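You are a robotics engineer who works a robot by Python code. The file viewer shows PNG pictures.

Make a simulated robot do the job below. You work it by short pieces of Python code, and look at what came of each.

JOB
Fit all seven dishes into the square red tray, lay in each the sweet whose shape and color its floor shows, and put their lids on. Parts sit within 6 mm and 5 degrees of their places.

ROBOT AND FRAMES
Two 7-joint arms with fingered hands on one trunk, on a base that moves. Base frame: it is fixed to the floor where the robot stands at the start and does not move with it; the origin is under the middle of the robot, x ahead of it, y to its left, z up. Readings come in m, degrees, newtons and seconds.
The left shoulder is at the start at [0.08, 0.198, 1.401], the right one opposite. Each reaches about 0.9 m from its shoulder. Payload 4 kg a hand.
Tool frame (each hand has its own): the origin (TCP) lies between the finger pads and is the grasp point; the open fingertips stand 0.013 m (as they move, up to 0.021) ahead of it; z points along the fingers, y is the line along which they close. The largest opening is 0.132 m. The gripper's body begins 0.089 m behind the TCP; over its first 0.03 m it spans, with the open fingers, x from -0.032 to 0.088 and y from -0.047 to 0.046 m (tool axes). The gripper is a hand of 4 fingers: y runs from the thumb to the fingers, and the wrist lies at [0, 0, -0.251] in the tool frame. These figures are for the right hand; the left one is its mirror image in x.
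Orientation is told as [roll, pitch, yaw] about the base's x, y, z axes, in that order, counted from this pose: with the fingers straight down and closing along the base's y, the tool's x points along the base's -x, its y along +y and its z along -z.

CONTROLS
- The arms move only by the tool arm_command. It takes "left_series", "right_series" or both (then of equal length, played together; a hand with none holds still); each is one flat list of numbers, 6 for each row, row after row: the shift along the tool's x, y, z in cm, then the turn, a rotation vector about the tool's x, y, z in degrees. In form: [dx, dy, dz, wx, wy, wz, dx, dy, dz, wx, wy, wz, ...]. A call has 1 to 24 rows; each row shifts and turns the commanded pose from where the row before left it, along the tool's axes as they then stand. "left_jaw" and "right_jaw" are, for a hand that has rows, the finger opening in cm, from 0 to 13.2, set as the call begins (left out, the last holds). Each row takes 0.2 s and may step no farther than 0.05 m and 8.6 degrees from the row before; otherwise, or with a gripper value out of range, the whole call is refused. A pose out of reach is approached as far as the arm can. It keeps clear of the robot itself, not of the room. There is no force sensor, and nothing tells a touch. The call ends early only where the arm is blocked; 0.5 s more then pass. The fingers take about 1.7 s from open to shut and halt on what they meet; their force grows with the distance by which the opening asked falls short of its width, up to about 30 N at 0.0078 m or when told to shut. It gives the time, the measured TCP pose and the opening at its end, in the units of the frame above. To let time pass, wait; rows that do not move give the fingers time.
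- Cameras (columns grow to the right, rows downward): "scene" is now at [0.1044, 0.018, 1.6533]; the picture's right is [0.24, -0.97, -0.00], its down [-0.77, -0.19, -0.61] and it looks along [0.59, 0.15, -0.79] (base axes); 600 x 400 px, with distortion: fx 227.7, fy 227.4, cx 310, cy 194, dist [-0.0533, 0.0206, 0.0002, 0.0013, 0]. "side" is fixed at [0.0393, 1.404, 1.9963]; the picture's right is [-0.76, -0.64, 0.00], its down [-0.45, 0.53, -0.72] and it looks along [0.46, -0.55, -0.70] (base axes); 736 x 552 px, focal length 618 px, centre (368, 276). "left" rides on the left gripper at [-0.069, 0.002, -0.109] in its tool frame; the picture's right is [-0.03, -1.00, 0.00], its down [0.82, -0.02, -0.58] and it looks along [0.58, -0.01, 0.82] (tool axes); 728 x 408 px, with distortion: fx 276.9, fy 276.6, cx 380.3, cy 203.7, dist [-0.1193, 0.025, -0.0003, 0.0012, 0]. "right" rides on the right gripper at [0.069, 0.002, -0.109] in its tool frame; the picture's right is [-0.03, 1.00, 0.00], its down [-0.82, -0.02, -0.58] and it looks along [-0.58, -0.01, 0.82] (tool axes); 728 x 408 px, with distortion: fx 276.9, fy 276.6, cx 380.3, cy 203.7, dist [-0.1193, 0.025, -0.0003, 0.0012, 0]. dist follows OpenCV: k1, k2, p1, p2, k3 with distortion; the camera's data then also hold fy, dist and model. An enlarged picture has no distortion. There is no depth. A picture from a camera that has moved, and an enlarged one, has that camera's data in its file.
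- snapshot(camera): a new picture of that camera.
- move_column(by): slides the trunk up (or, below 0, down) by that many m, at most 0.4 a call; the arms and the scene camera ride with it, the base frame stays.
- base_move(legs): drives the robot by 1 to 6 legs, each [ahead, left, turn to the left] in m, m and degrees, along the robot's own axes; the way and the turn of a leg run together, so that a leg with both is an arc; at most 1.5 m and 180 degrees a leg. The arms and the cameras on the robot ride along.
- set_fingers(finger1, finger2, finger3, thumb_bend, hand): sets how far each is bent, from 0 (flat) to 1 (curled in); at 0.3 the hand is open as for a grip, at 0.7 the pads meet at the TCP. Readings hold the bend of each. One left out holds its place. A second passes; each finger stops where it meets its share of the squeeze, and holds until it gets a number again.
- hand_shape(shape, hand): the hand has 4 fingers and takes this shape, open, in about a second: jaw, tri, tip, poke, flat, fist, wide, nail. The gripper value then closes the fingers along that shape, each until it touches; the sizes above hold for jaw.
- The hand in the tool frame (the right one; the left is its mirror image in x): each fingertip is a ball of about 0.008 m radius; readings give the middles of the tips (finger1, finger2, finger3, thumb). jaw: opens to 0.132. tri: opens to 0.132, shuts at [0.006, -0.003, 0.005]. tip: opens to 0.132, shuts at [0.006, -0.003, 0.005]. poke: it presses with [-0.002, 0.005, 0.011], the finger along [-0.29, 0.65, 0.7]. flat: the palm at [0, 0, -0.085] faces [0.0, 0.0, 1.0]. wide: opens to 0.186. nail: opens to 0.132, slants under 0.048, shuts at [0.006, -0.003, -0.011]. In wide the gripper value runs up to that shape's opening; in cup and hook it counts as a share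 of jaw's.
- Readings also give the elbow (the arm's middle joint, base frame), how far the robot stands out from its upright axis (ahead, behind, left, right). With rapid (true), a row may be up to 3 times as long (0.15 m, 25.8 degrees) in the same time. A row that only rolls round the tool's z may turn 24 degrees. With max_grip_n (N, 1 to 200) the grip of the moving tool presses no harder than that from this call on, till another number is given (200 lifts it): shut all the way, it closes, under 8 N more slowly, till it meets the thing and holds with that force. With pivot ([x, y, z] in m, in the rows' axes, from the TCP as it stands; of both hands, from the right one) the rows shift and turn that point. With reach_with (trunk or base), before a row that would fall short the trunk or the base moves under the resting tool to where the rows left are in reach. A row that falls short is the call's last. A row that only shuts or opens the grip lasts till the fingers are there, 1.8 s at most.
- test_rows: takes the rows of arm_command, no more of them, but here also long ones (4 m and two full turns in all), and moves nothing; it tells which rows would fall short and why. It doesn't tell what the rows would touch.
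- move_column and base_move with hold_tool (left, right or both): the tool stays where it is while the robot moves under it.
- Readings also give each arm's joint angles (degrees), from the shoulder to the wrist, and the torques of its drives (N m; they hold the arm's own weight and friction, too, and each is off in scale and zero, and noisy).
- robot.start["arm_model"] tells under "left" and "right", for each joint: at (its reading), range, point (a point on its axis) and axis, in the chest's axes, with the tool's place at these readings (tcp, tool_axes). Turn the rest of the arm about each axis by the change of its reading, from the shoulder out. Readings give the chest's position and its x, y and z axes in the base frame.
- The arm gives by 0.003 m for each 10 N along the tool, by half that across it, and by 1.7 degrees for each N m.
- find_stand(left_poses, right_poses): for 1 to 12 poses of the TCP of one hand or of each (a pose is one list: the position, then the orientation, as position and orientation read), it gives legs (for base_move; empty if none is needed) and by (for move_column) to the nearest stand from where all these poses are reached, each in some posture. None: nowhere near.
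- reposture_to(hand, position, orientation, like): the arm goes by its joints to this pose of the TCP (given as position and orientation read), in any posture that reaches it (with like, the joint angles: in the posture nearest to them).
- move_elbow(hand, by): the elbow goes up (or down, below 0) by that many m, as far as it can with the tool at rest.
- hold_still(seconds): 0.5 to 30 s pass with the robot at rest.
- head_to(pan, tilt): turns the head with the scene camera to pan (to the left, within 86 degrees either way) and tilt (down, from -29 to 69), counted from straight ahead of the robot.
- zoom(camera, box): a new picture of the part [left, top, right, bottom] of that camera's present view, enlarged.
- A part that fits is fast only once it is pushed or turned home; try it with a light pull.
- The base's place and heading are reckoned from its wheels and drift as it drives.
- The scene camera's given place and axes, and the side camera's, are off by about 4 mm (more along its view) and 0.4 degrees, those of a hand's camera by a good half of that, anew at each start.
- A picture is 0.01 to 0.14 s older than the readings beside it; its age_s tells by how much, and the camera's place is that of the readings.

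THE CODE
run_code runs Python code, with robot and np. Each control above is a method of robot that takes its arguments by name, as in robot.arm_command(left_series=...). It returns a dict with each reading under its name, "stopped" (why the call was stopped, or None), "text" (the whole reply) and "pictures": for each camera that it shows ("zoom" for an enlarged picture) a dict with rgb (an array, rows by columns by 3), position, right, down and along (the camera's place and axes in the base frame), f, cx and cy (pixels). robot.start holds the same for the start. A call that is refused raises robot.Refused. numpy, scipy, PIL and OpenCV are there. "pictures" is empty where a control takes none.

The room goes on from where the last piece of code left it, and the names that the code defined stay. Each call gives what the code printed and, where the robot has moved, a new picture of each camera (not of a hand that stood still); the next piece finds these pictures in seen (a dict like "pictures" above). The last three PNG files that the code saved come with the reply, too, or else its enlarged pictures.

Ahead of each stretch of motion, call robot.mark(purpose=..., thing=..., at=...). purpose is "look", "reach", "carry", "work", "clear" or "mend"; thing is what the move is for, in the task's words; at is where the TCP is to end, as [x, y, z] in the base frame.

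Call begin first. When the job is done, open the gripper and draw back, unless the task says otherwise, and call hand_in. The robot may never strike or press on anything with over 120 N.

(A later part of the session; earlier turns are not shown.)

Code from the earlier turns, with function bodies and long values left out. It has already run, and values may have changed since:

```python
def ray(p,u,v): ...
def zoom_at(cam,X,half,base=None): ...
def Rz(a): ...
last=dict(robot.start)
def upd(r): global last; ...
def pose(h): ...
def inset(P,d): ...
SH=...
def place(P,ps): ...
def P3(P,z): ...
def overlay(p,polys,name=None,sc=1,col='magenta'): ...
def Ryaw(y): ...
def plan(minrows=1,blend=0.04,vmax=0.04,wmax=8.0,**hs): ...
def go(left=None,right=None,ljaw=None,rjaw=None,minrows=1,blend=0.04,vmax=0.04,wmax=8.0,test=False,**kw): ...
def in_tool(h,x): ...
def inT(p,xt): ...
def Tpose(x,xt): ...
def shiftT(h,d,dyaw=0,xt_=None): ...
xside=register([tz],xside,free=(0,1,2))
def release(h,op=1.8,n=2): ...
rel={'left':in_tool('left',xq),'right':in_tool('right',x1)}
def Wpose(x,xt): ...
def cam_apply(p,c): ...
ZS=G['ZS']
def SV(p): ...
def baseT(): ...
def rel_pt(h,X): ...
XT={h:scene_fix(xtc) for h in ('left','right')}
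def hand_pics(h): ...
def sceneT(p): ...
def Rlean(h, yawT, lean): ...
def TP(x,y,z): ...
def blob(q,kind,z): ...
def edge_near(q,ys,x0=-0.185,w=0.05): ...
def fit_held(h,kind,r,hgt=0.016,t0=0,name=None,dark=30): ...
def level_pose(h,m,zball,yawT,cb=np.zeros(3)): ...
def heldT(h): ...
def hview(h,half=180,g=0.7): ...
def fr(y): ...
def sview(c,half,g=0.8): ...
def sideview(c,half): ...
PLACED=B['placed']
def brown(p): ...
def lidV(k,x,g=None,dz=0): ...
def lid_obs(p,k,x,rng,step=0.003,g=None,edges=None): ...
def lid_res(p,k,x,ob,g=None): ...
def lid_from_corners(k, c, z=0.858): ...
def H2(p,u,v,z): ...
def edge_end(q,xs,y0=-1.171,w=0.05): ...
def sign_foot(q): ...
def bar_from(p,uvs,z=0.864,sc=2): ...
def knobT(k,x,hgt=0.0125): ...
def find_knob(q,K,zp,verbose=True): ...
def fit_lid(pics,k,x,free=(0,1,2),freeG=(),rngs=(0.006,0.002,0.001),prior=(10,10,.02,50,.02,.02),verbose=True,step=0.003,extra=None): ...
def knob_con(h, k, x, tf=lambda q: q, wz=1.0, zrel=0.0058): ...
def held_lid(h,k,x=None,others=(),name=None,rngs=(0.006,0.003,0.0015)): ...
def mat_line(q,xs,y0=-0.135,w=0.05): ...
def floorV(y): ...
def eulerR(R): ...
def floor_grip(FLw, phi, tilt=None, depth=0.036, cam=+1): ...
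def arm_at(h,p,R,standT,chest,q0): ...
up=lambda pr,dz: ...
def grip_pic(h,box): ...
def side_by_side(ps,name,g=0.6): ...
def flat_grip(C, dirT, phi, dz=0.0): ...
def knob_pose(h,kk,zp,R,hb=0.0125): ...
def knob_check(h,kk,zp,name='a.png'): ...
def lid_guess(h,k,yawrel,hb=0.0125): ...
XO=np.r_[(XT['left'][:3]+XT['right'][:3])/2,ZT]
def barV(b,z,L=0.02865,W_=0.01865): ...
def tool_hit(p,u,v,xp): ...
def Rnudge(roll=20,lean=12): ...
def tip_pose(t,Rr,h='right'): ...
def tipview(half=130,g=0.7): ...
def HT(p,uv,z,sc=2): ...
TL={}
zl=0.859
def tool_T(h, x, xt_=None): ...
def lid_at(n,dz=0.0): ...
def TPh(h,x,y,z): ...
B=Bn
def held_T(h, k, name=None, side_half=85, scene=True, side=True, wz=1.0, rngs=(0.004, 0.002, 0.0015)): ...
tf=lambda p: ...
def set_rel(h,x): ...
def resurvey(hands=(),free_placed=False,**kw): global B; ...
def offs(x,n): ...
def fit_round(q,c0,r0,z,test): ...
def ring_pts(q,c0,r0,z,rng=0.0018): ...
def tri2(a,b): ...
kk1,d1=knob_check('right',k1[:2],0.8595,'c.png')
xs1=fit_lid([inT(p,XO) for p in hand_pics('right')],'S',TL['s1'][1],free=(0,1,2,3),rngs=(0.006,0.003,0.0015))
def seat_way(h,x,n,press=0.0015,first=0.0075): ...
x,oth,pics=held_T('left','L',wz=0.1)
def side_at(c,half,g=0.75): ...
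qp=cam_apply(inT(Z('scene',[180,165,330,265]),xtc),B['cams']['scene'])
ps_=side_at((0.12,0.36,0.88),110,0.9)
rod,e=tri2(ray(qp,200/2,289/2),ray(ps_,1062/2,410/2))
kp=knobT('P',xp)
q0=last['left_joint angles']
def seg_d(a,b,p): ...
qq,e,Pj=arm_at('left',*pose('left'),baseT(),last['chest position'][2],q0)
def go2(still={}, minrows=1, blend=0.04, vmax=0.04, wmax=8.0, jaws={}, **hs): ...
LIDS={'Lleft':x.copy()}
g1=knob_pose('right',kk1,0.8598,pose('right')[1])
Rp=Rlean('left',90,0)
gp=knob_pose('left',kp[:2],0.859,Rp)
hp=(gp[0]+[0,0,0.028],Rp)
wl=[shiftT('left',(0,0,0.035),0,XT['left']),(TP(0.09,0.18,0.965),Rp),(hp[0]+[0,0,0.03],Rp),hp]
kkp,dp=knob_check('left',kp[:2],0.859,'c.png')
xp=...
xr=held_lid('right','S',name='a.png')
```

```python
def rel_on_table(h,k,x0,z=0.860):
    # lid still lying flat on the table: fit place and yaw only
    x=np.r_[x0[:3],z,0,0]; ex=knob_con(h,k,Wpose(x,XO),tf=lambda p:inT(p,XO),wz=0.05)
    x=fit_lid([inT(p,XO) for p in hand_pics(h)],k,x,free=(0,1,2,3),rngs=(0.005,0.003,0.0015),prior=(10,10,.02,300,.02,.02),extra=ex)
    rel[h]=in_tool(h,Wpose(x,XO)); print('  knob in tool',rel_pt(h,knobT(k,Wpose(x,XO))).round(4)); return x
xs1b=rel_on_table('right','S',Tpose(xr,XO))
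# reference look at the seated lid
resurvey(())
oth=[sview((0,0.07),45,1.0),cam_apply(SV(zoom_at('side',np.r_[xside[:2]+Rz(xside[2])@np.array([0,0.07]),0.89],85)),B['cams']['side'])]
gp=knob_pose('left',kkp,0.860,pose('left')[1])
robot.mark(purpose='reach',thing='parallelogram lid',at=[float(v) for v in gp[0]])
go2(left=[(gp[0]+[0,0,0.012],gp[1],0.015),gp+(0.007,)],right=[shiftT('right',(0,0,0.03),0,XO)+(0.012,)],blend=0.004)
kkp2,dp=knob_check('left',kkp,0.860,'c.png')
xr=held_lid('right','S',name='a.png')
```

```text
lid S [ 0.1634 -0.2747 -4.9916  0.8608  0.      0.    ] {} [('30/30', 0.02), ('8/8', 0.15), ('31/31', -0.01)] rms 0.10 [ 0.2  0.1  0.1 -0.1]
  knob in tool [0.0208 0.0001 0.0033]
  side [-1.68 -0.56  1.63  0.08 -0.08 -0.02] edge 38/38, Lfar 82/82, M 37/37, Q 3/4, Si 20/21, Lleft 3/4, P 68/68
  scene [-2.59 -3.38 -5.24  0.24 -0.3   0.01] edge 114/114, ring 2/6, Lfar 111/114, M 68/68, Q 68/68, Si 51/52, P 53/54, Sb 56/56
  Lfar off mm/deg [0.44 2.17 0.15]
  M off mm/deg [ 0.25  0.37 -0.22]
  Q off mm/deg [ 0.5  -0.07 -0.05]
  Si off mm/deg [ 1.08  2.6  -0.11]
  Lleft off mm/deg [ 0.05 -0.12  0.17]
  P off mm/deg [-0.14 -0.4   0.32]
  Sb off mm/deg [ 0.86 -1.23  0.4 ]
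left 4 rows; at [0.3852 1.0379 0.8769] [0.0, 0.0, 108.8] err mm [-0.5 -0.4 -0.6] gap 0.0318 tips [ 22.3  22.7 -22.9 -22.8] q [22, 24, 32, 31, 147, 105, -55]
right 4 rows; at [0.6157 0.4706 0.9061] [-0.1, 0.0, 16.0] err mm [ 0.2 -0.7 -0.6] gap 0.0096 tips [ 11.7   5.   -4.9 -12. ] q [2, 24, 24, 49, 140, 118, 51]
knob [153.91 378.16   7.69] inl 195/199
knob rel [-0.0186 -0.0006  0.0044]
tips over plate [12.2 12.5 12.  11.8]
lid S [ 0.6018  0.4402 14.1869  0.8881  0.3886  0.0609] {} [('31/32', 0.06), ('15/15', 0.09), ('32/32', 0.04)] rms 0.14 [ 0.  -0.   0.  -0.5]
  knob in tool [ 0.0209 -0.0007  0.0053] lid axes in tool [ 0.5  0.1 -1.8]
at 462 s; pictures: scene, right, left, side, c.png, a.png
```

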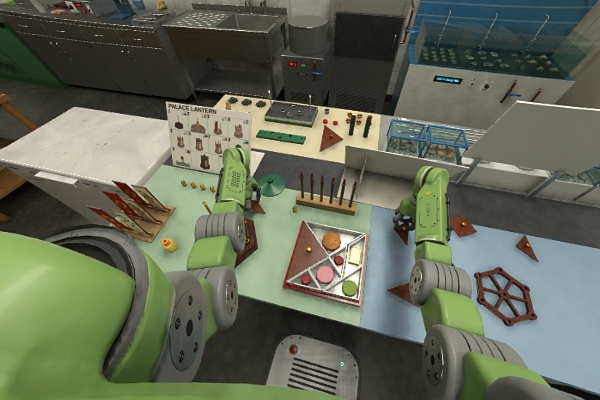

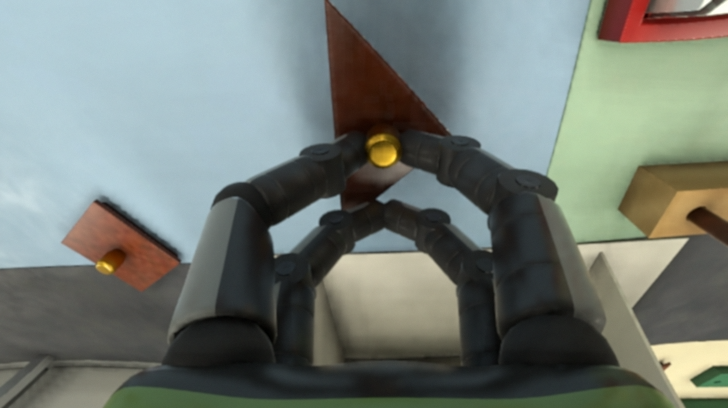

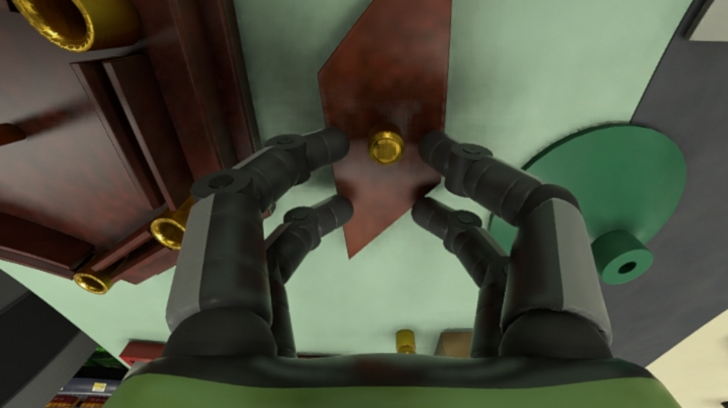

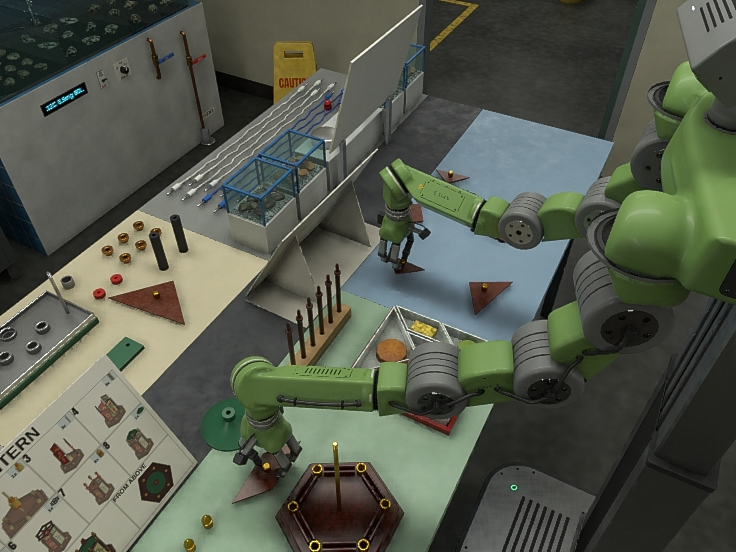

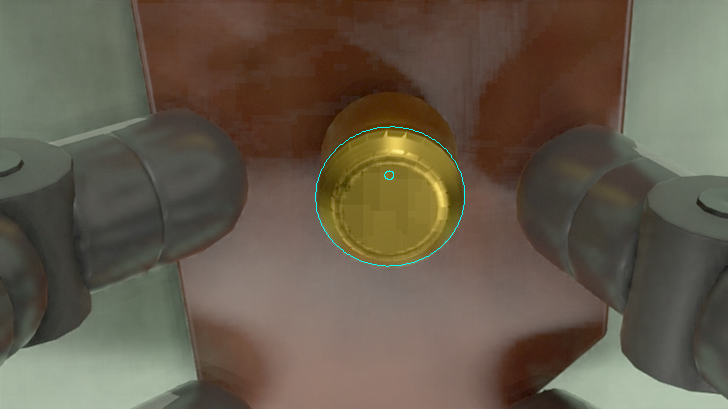

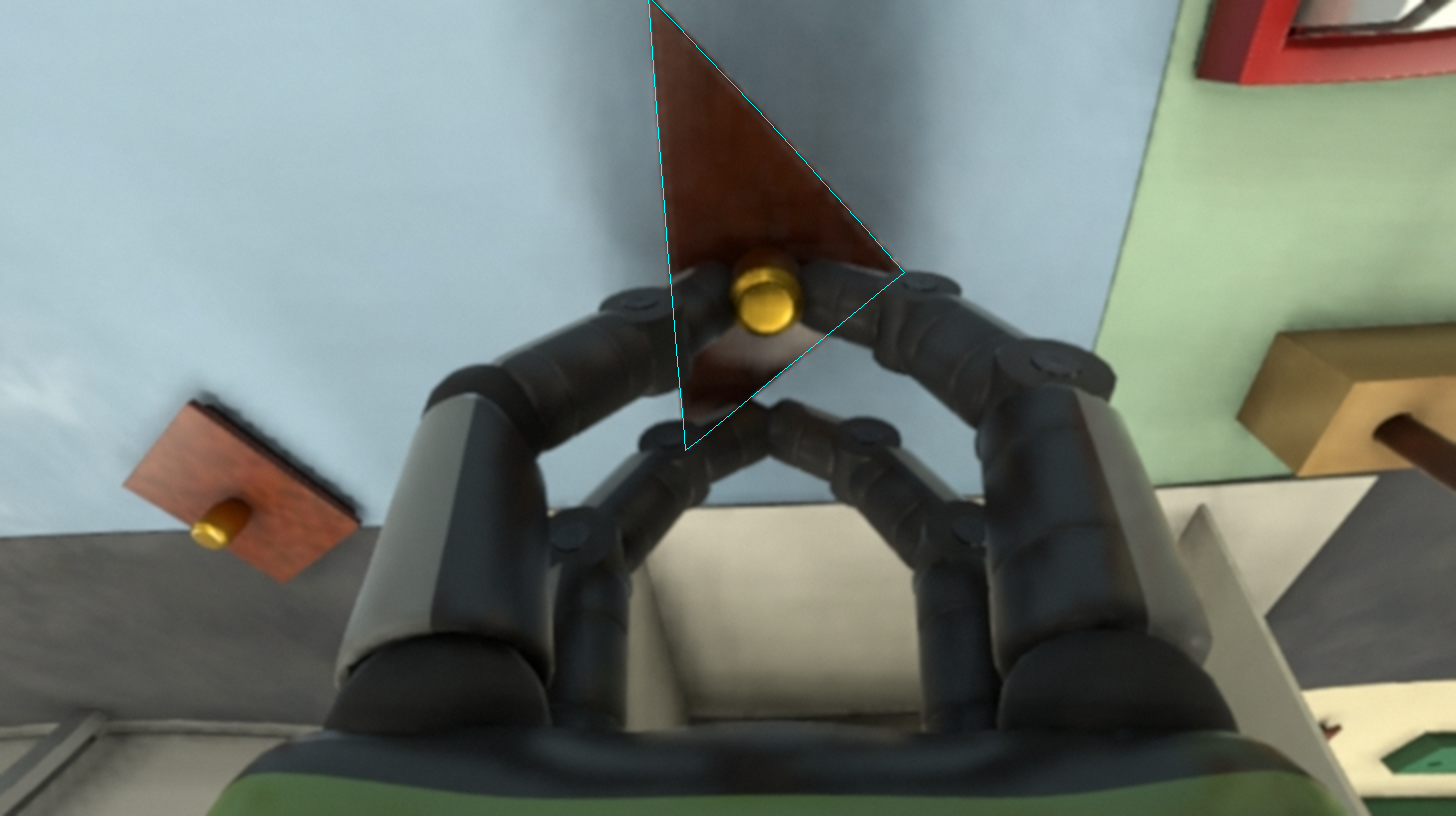

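```python
hr=tool_T('right',lid_at('Si',0.014)); print(hr[0],eulerR(hr[1]))
p,R=pose('right')
wr=[(p+np.r_[Rz(XO[2])@[-0.015,0.015],0.04],hr[1]),(hr[0]+np.r_[Rz(XO[2])@[0.012,-0.015],0.022],hr[1]),hr+(0.012,)]
robot.mark(purpose='carry',thing='small triangular lid',at=[float(v) for v in hr[0]])
go2(still={'left':0.0},right=wr,blend=0.025)
resurvey(('right',))
x,oth,pics=held_T('right','S',wz=0.1); print('off',offs(x,'Si'))
def rimV(n,i_=0.0013,z=None): k_,ps_=PLACED[n]; return P3(place(inset(SH[k_],i_),ps_),ZS if z is None else z)
for p,n in zip([oth[0],hview('right',200)],['a.png','b.png']): overlay(p,[lidV('S',x),rimV('Si')],n,sc=2,col='cyan')
```

```text
[0.3903 0.6247 0.9264] [-0.49033649056299927, -0.04858114949274585, 20.796135577276146]
right 12 rows; at [0.3875 0.624  0.9276] [-0.3, 0.0, 20.8] err mm [-2.8 -0.7  1.2] gap 0.0096 tips [ 11.7   5.   -4.9 -12. ] q [-29, -4, 38, 74, 126, 140, 64]
left 12 rows; at [0.3848 1.0382 0.8764] [0.1, 0.1, 108.8] err mm  gap 0.0076 tips [ 14.7   4.3  -4.8 -11.5] q [22, 24, 31, 31, 147, 104, -55]
  side [-1.84  2.47  0.37 -0.03 -0.1  -0.06] edge 44/44, Lfar 73/74, M 40/40, Q 1/1, Si 10/11, Lleft 1/2, P 24/25
  scene [-1.77  0.77 -3.43 -0.04 -0.2  -0.  ] edge 60/60, Lfar 58/63, M 29/35, Q 46/47, Si 10/10, P 9/12, Sb 56/56
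  right [ 0.22 -0.72 -0.96  0.11 -0.09 -0.03] Lfar 22/28, M 28/29, Q 12/21, Si 2/11, P 51/51
  Lfar off mm/deg [0.46 2.16 0.16]
  M off mm/deg [ 0.25  0.35 -0.21]
  Q off mm/deg [ 0.51 -0.06 -0.05]
  Si off mm/deg [ 1.08  2.58 -0.11]
  Lleft off mm/deg [ 0.04 -0.12  0.17]
  P off mm/deg [-0.16 -0.41  0.32]
  Sb off mm/deg [ 0.84 -1.22  0.41]
lid S [ 0.0015 -0.059   0.4567  0.9096  0.6493 -0.2552] {} [('28/50', 0.11), ('7/9', -0.1), ('37/39', 0.04)] rms 0.33 [-0.3 -0.3 -0.1 -0.3]
  expected [-0.0002 -0.0595  0.0962  0.9077  0.1887  0.0546]
    [(17, 0.93), (5, -0.26)]
    [(16, -0.15), (4, -0.46)]
off [ 0.47 -1.59  0.57 17.19  0.65 -0.26]
at 465 s; pictures: scene, right, left, side, a.png, b.png
```

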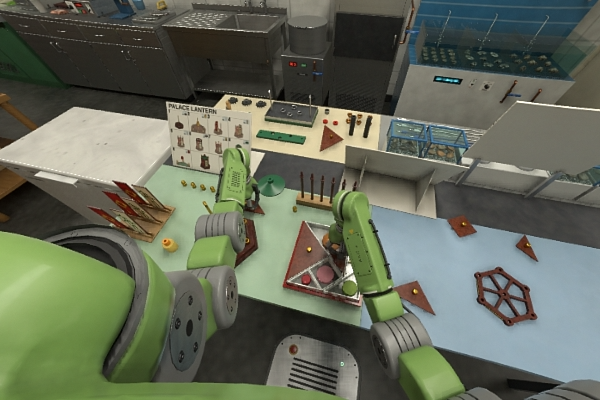

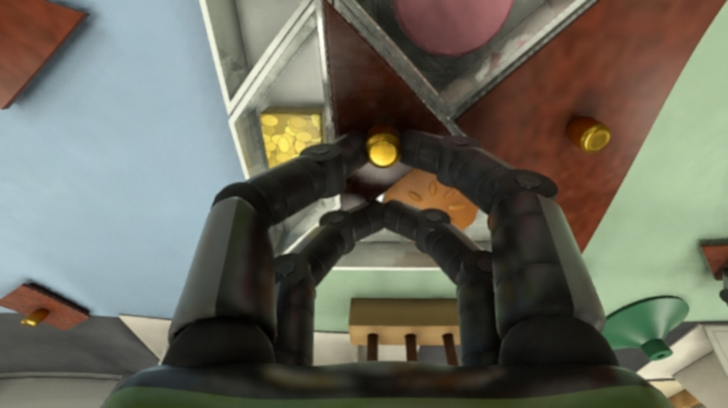

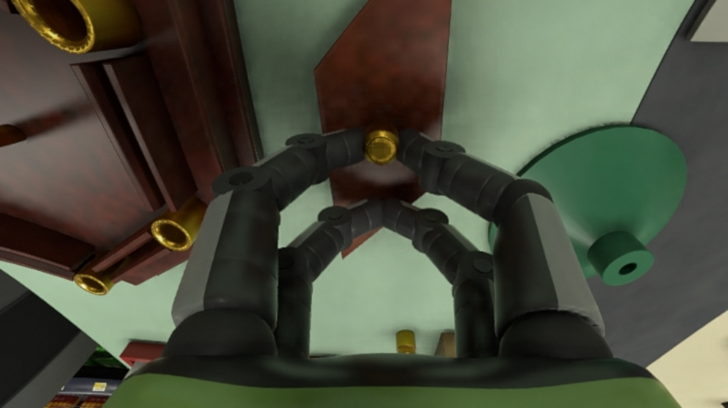

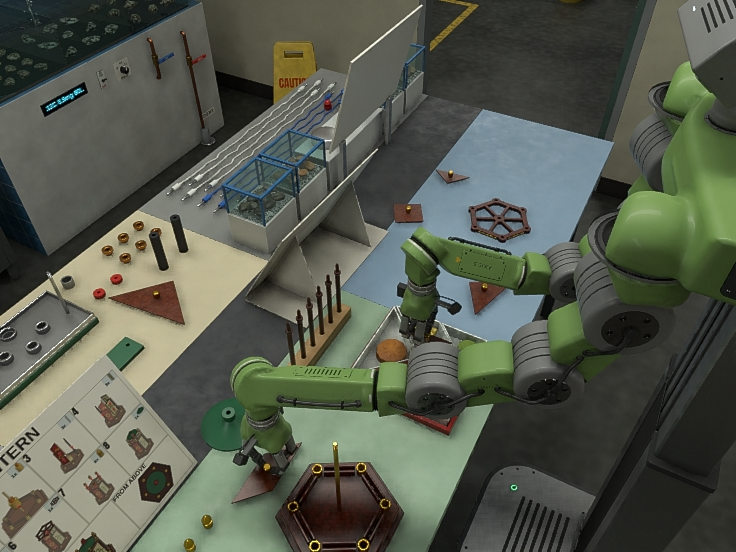

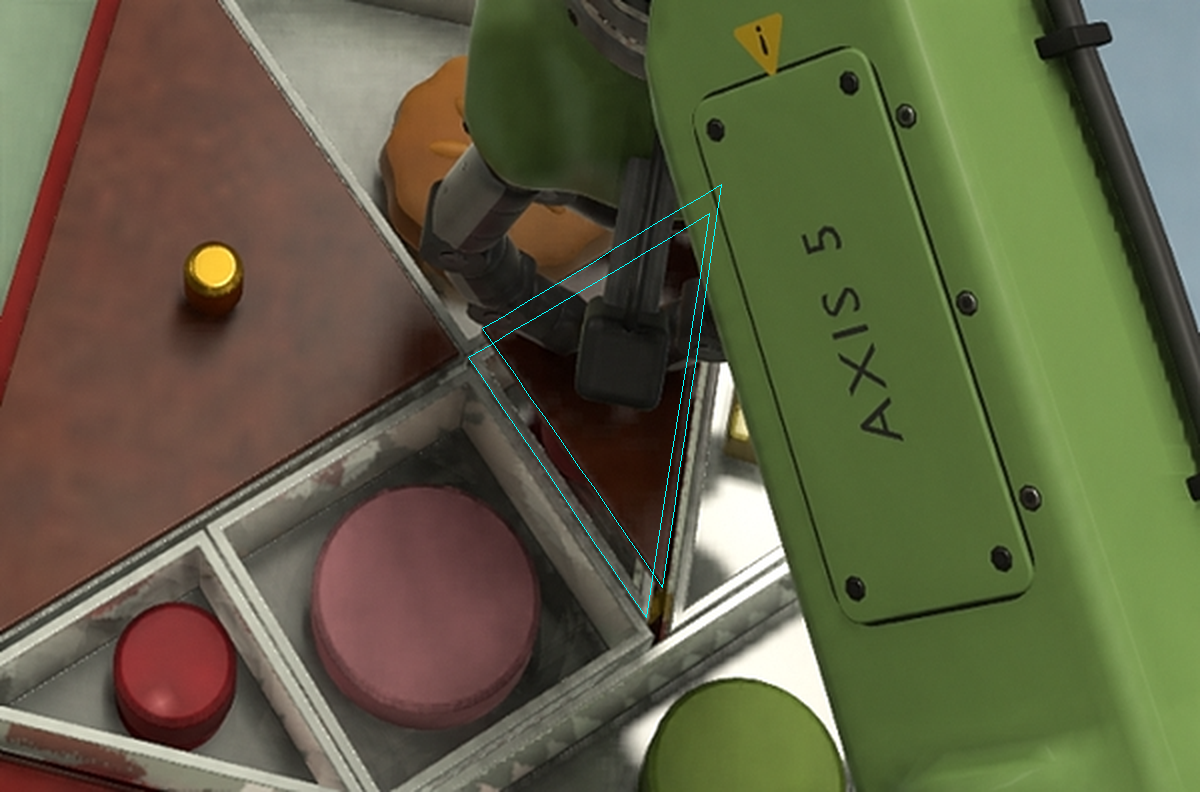

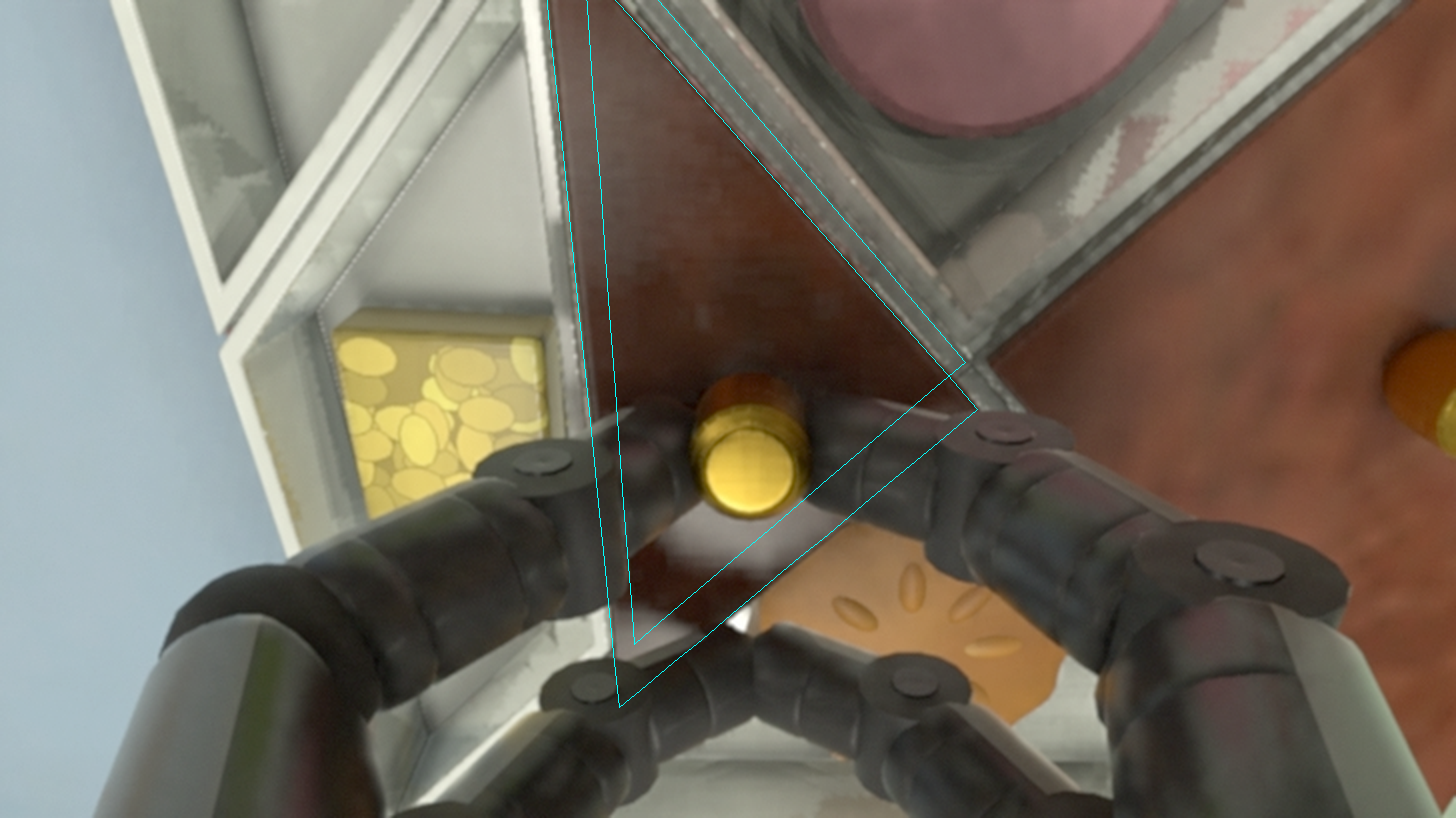

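```python
xpb=rel_on_table('left','P',xp)
set_rel('right',x); wr=seat_way('right',x,'Si',press=0.001); print([(w[0]-pose('right')[0]).round(4) for w in wr])
tq0=np.array(last['right_joint torques'])
robot.mark(purpose='carry',thing='small triangular lid',at=[float(v) for v in wr[-1][0]])
go2(right=wr,left=[shiftT('left',(0,0,0.035),0,XO)+(0.012,)],blend=0.002)
print('torque change',(np.array(last['right_joint torques'])-tq0).round(1))
resurvey(('right',))
x,oth,pics=held_T('right','S',wz=0.1); print('off',offs(x,'Si'))
overlay(sview((0,-0.03),26),[],'a.png',sc=2); overlay(hview('right',170),[],'b.png',sc=2)
xl=held_lid('left','P',name='c.png')
```

```text
lid P [  0.1233   0.3479 -87.0612   0.861    0.       0.    ] {} [('24/25', -0.02), ('19/19', 0.04), ('17/19', 0.11), ('19/19', -0.07)] rms 0.15 [ 0.7 -0.3  0.1 -0.2]
  knob in tool [-0.0195  0.0013  0.0029]
[array([-0.0006,  0.0014, -0.0101]), array([-0.0006,  0.0014, -0.0186])]
right 7 rows; at [0.3889 0.6257 0.911 ] [-1.0, 0.0, 20.3] err mm [2.  0.3 2. ] gap 0.0096 tips [ 11.7   5.   -4.9 -12. ] q [-30, -2, 35, 74, 128, 135, 67]
left 7 rows; at [0.3856 1.0389 0.9111] [0.0, 0.1, 108.8] err mm [ 0.8  0.7 -0.3] gap 0.0075 tips [ 14.7   4.3  -4.8 -11.5] q [22, 22, 38, 32, 144, 112, -58]
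torque change [ 0.4 -0.3 -1.1 -0.3  0.  -0.2  0. ]
  side [-1.85 -0.26  0.19  0.04 -0.11 -0.04] edge 38/38, Lfar 58/59, M 38/39, Q 0/7, Si 1/2, Lleft 1/1, P 18/20
  scene [-2.17 -0.1  -3.93  0.04 -0.23 -0.03] edge 60/60, ring 1/2, Lfar 56/59, M 29/34, Q 44/44, P 10/14, Sb 56/56
  right [ 0.86 -1.36 -1.26  0.19 -0.05 -0.16] Lfar 25/26, M 27/27, Q 28/29, Si 0/3, P 34/43
  Lfar off mm/deg [0.44 2.16 0.16]
  M off mm/deg [ 0.26  0.35 -0.21]
  Q off mm/deg [ 0.5  -0.05 -0.06]
  Si off mm/deg [ 1.08  2.59 -0.11]
  Lleft off mm/deg [ 0.05 -0.12  0.17]
  P off mm/deg [-0.13 -0.43  0.33]
  Sb off mm/deg [ 0.84 -1.21  0.41]
lid S [ 0.0036 -0.0573 -0.0329  0.8893  2.7088 -0.0928] {} [('15/29', 0.06), ('14/16', -0.02), ('53/55', 0.03)] rms 0.29 [-0.2  0.1 -0.1 -0. ]
  expected [ 0.0027 -0.0592 -0.1311  0.8929 -0.0505 -0.2729]
    [(3, -0.02), (1, -1.23), (22, 0.24)]
    []
off [ 2.47  0.08  0.08 -3.13  2.71 -0.09]
lid P [  0.3609   1.0161 -67.9192   0.8951   0.0049  -0.2339] {} [('23/25', 0.08), ('19/19', 0.13), ('0/19', 0.65), ('19/19', 0.26)] rms 0.34 [-0.2  0.  -0.  -2.4]
  knob in tool [-0.0181  0.0024  0.0036] lid axes in tool [   0.    -0.1 -176.7]
at 467 s; pictures: scene, right, left, side, a.png, b.png, c.png
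```

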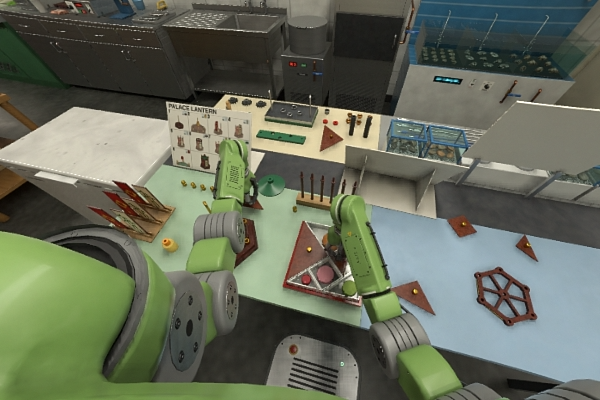

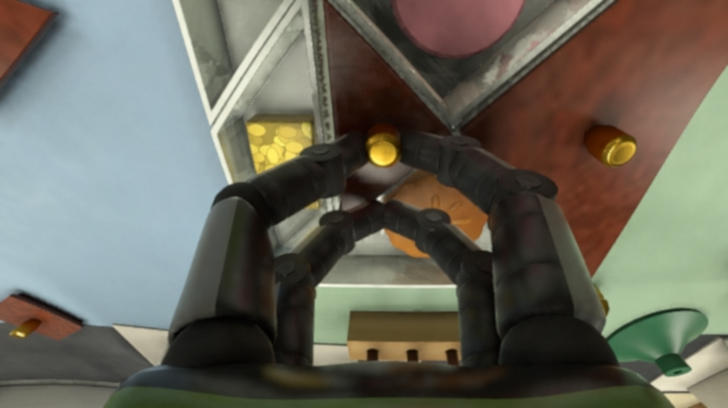

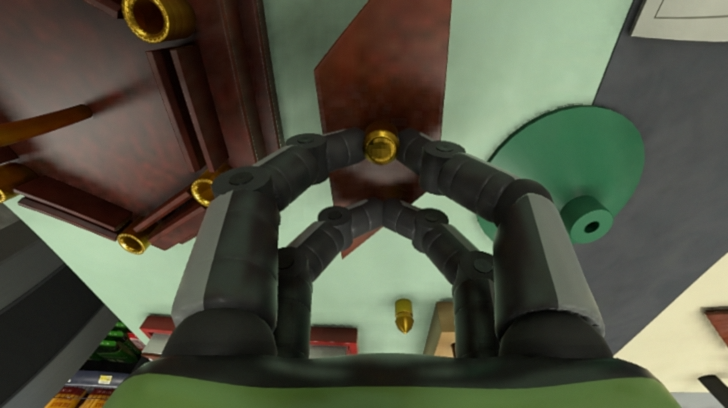

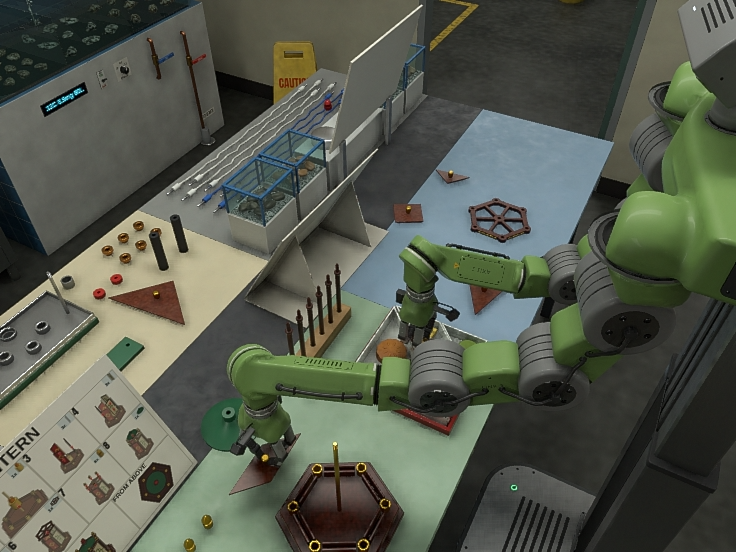

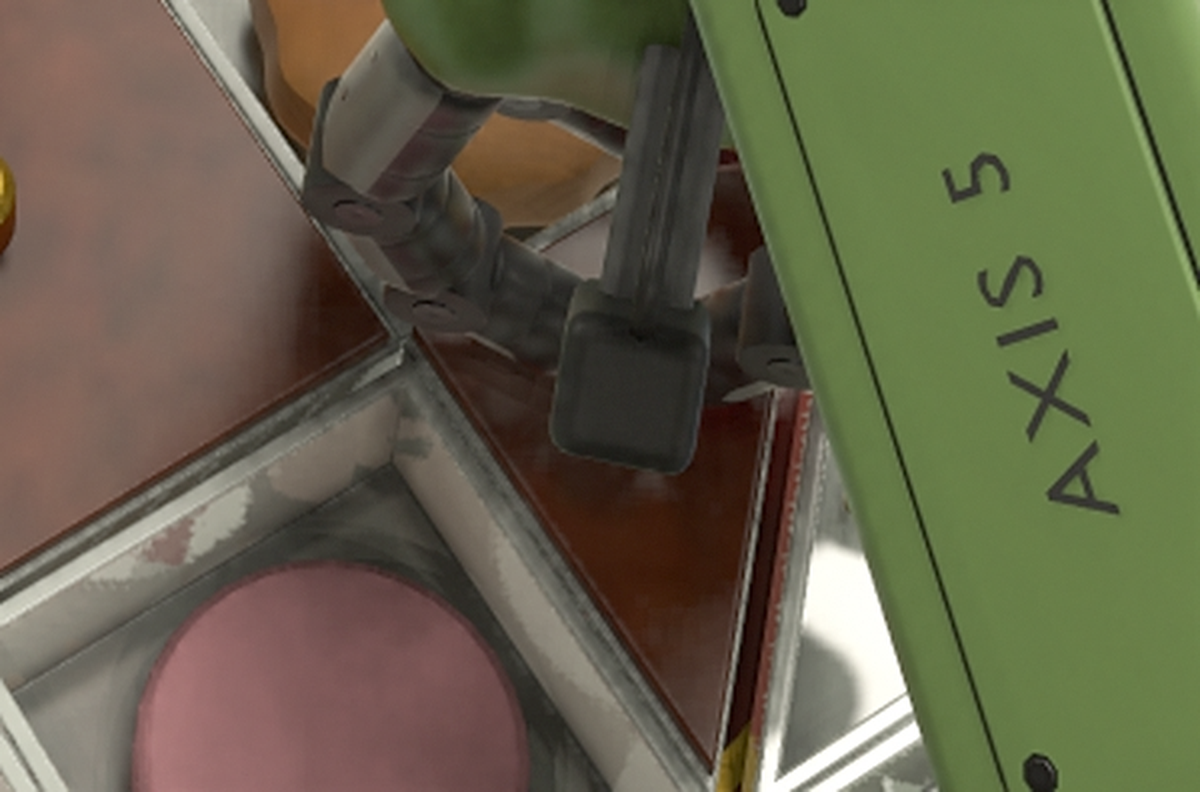

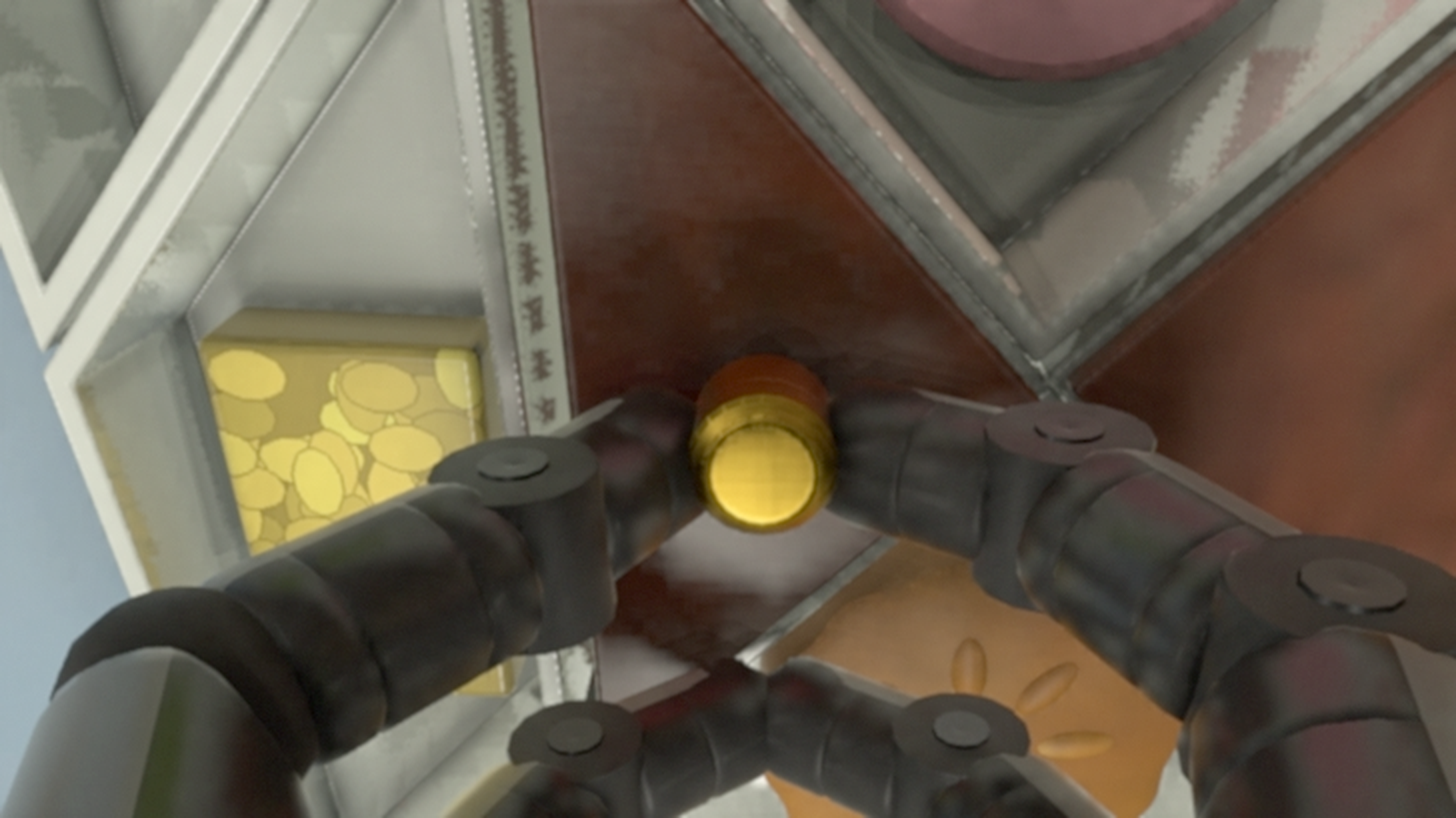

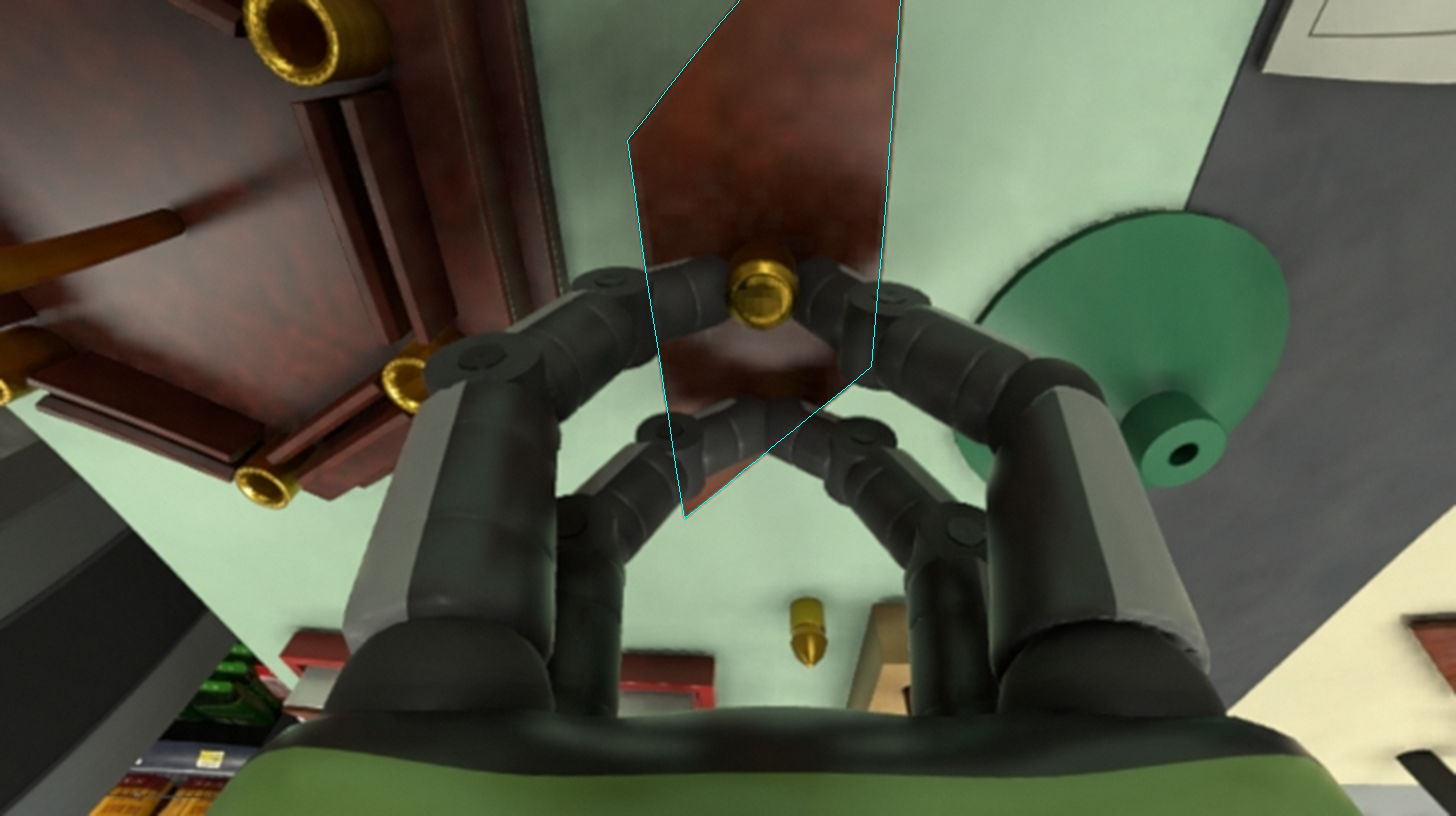

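```python
LIDS['Si']=x.copy()
robot.mark(purpose='clear',thing='small triangular lid',at=[float(v) for v in pose('right')[0]+[0,0,0.04]])
km=knobT(*TL['m']); Rm=Ryaw(XO[2]+74); gm=knob_pose('right',km[:2]+[0.002,0],0.860,Rm); hm=(gm[0]+[0,0,0.028],Rm)
p,R=pose('right'); wr=[(p+[0,0,0.04],R),(TP(-0.02,-0.20,0.965),Ryaw(XO[2]+50)),(hm[0]+[0,0,0.035],Rm),hm]
hl=tool_T('left',lid_at('P',0.016)); p,R=pose('left'); print(hl[0],eulerR(hl[1]))
wl=[(p+np.r_[Rz(XO[2])@[-0.005,-0.02],0.05],R),(TP(0.10,0.19,0.975),Rlean('left',120,0)),(hl[0]+np.r_[Rz(XO[2])@[0.005,0.02],0.035],hl[1]),hl+(0.012,)]
t=go(left=wl,right=wr,test=True,blend=0.025)
if 'every row is in reach' in t['text']:
    release('right',3.0,n=3)
    robot.mark(purpose='carry',thing='parallelogram lid',at=[float(v) for v in hl[0]])
    p,R=pose('right'); wr[0]=(p+[0,0,0.04],R)
    go2(left=wl,right=wr,blend=0.025)
    resurvey(('left',))
    x,oth,pics=held_T('left','P',wz=0.1); print('off',offs(x,'P'))
    for p,n in zip([oth[0],hview('left',220)],['a.png','b.png']): overlay(p,[lidV('P',x),rimV('P')],n,sc=2,col='cyan')
    kkm,dm=knob_check('right',km[:2],0.860,'c.png')
```

```text
[0.4313 0.5805 0.9269] [0.018254907518217213, -0.13320426937774224, -163.81720477753623]
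19 rows; every row is in reach
left fingertips at the last pose, as now bent (base frame): [[0.42, 0.56, 0.923], [0.452, 0.579, 0.922], [0.449, 0.589, 0.924], [0.412, 0.584, 0.923]]
right fingertips at the last pose, as now bent (base frame): [[0.397, 0.354, 0.9], [0.402, 0.391, 0.901], [0.412, 0.391, 0.901], [0.421, 0.356, 0.9]]
released 0.032
left 19 rows; at [0.4334 0.579  0.9265] [-0.1, -0.2, -163.5] err mm [ 2.1 -1.5 -0.4] gap 0.0075 tips [ 12.3   4.3  -4.8 -11.5] q [-33, 7, 35, 64, 130, 134, 71]
right 19 rows; at [0.4072 0.3694 0.9074] [-0.1, 0.5, 92.9] err mm [-1.6 -3.3  1.9] gap 0.0303 tips [ 23.4  22.9 -22.7 -23.5] q [8, -38, 61, 80, 133, 129, -38]
  side [-0.72  1.39  0.51 -0.02 -0.03 -0.02] edge 54/54, Lfar 107/108, M 52/54, Q 66/67, Si 0/15, P 19/19, Sb 56/56
  scene [-2.39 -4.33 -5.24  0.28 -0.28  0.07] edge 79/79, Lfar 41/46, M 66/68, Q 30/30, Si 0/1, Lleft 2/3, P 18/23, Sb 8/10
  left [-0.83  0.56 -0.62 -0.15 -0.26 -0.09] edge 19/19, Lfar 62/63, M 5/5, Q 11/14, P 1/2
  Lfar off mm/deg [0.47 2.16 0.16]
  M off mm/deg [ 0.26  0.34 -0.22]
  Q off mm/deg [ 0.51 -0.05 -0.05]
  Si off mm/deg [ 1.07  2.6  -0.11]
  Lleft off mm/deg [ 0.05 -0.11  0.17]
  P off mm/deg [-0.16 -0.42  0.33]
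  Sb off mm/deg [ 0.85 -1.21  0.41]
lid P [ 0.0571 -0.1207 -0.2584  0.9084  0.0094 -0.341 ] {} [('11/35', 1.23), ('12/17', -0.03), ('44/49', -0.07), ('49/49', -0.13)] rms 0.31 [ 0.7 -0.4  0.3 -0.3]
  expected [ 0.0584 -0.1206  0.5692  0.9071  0.1219  0.0599]
    [(5, -0.02), (24, -0.11)]
    [(11, -0.09), (8, -0.57), (17, -0.28), (24, -0.15)]
off [-2.73 -0.33 -0.59 15.93  0.01 -0.34]
knob [ -45.35 -299.23    7.53] inl 166/166
knob rel [ 0.019  -0.0039  0.0351]
tips over plate [41.  42.1 42.6 42.7]
at 474 s; pictures: scene, right, left, side, a.png, b.png, c.png
```

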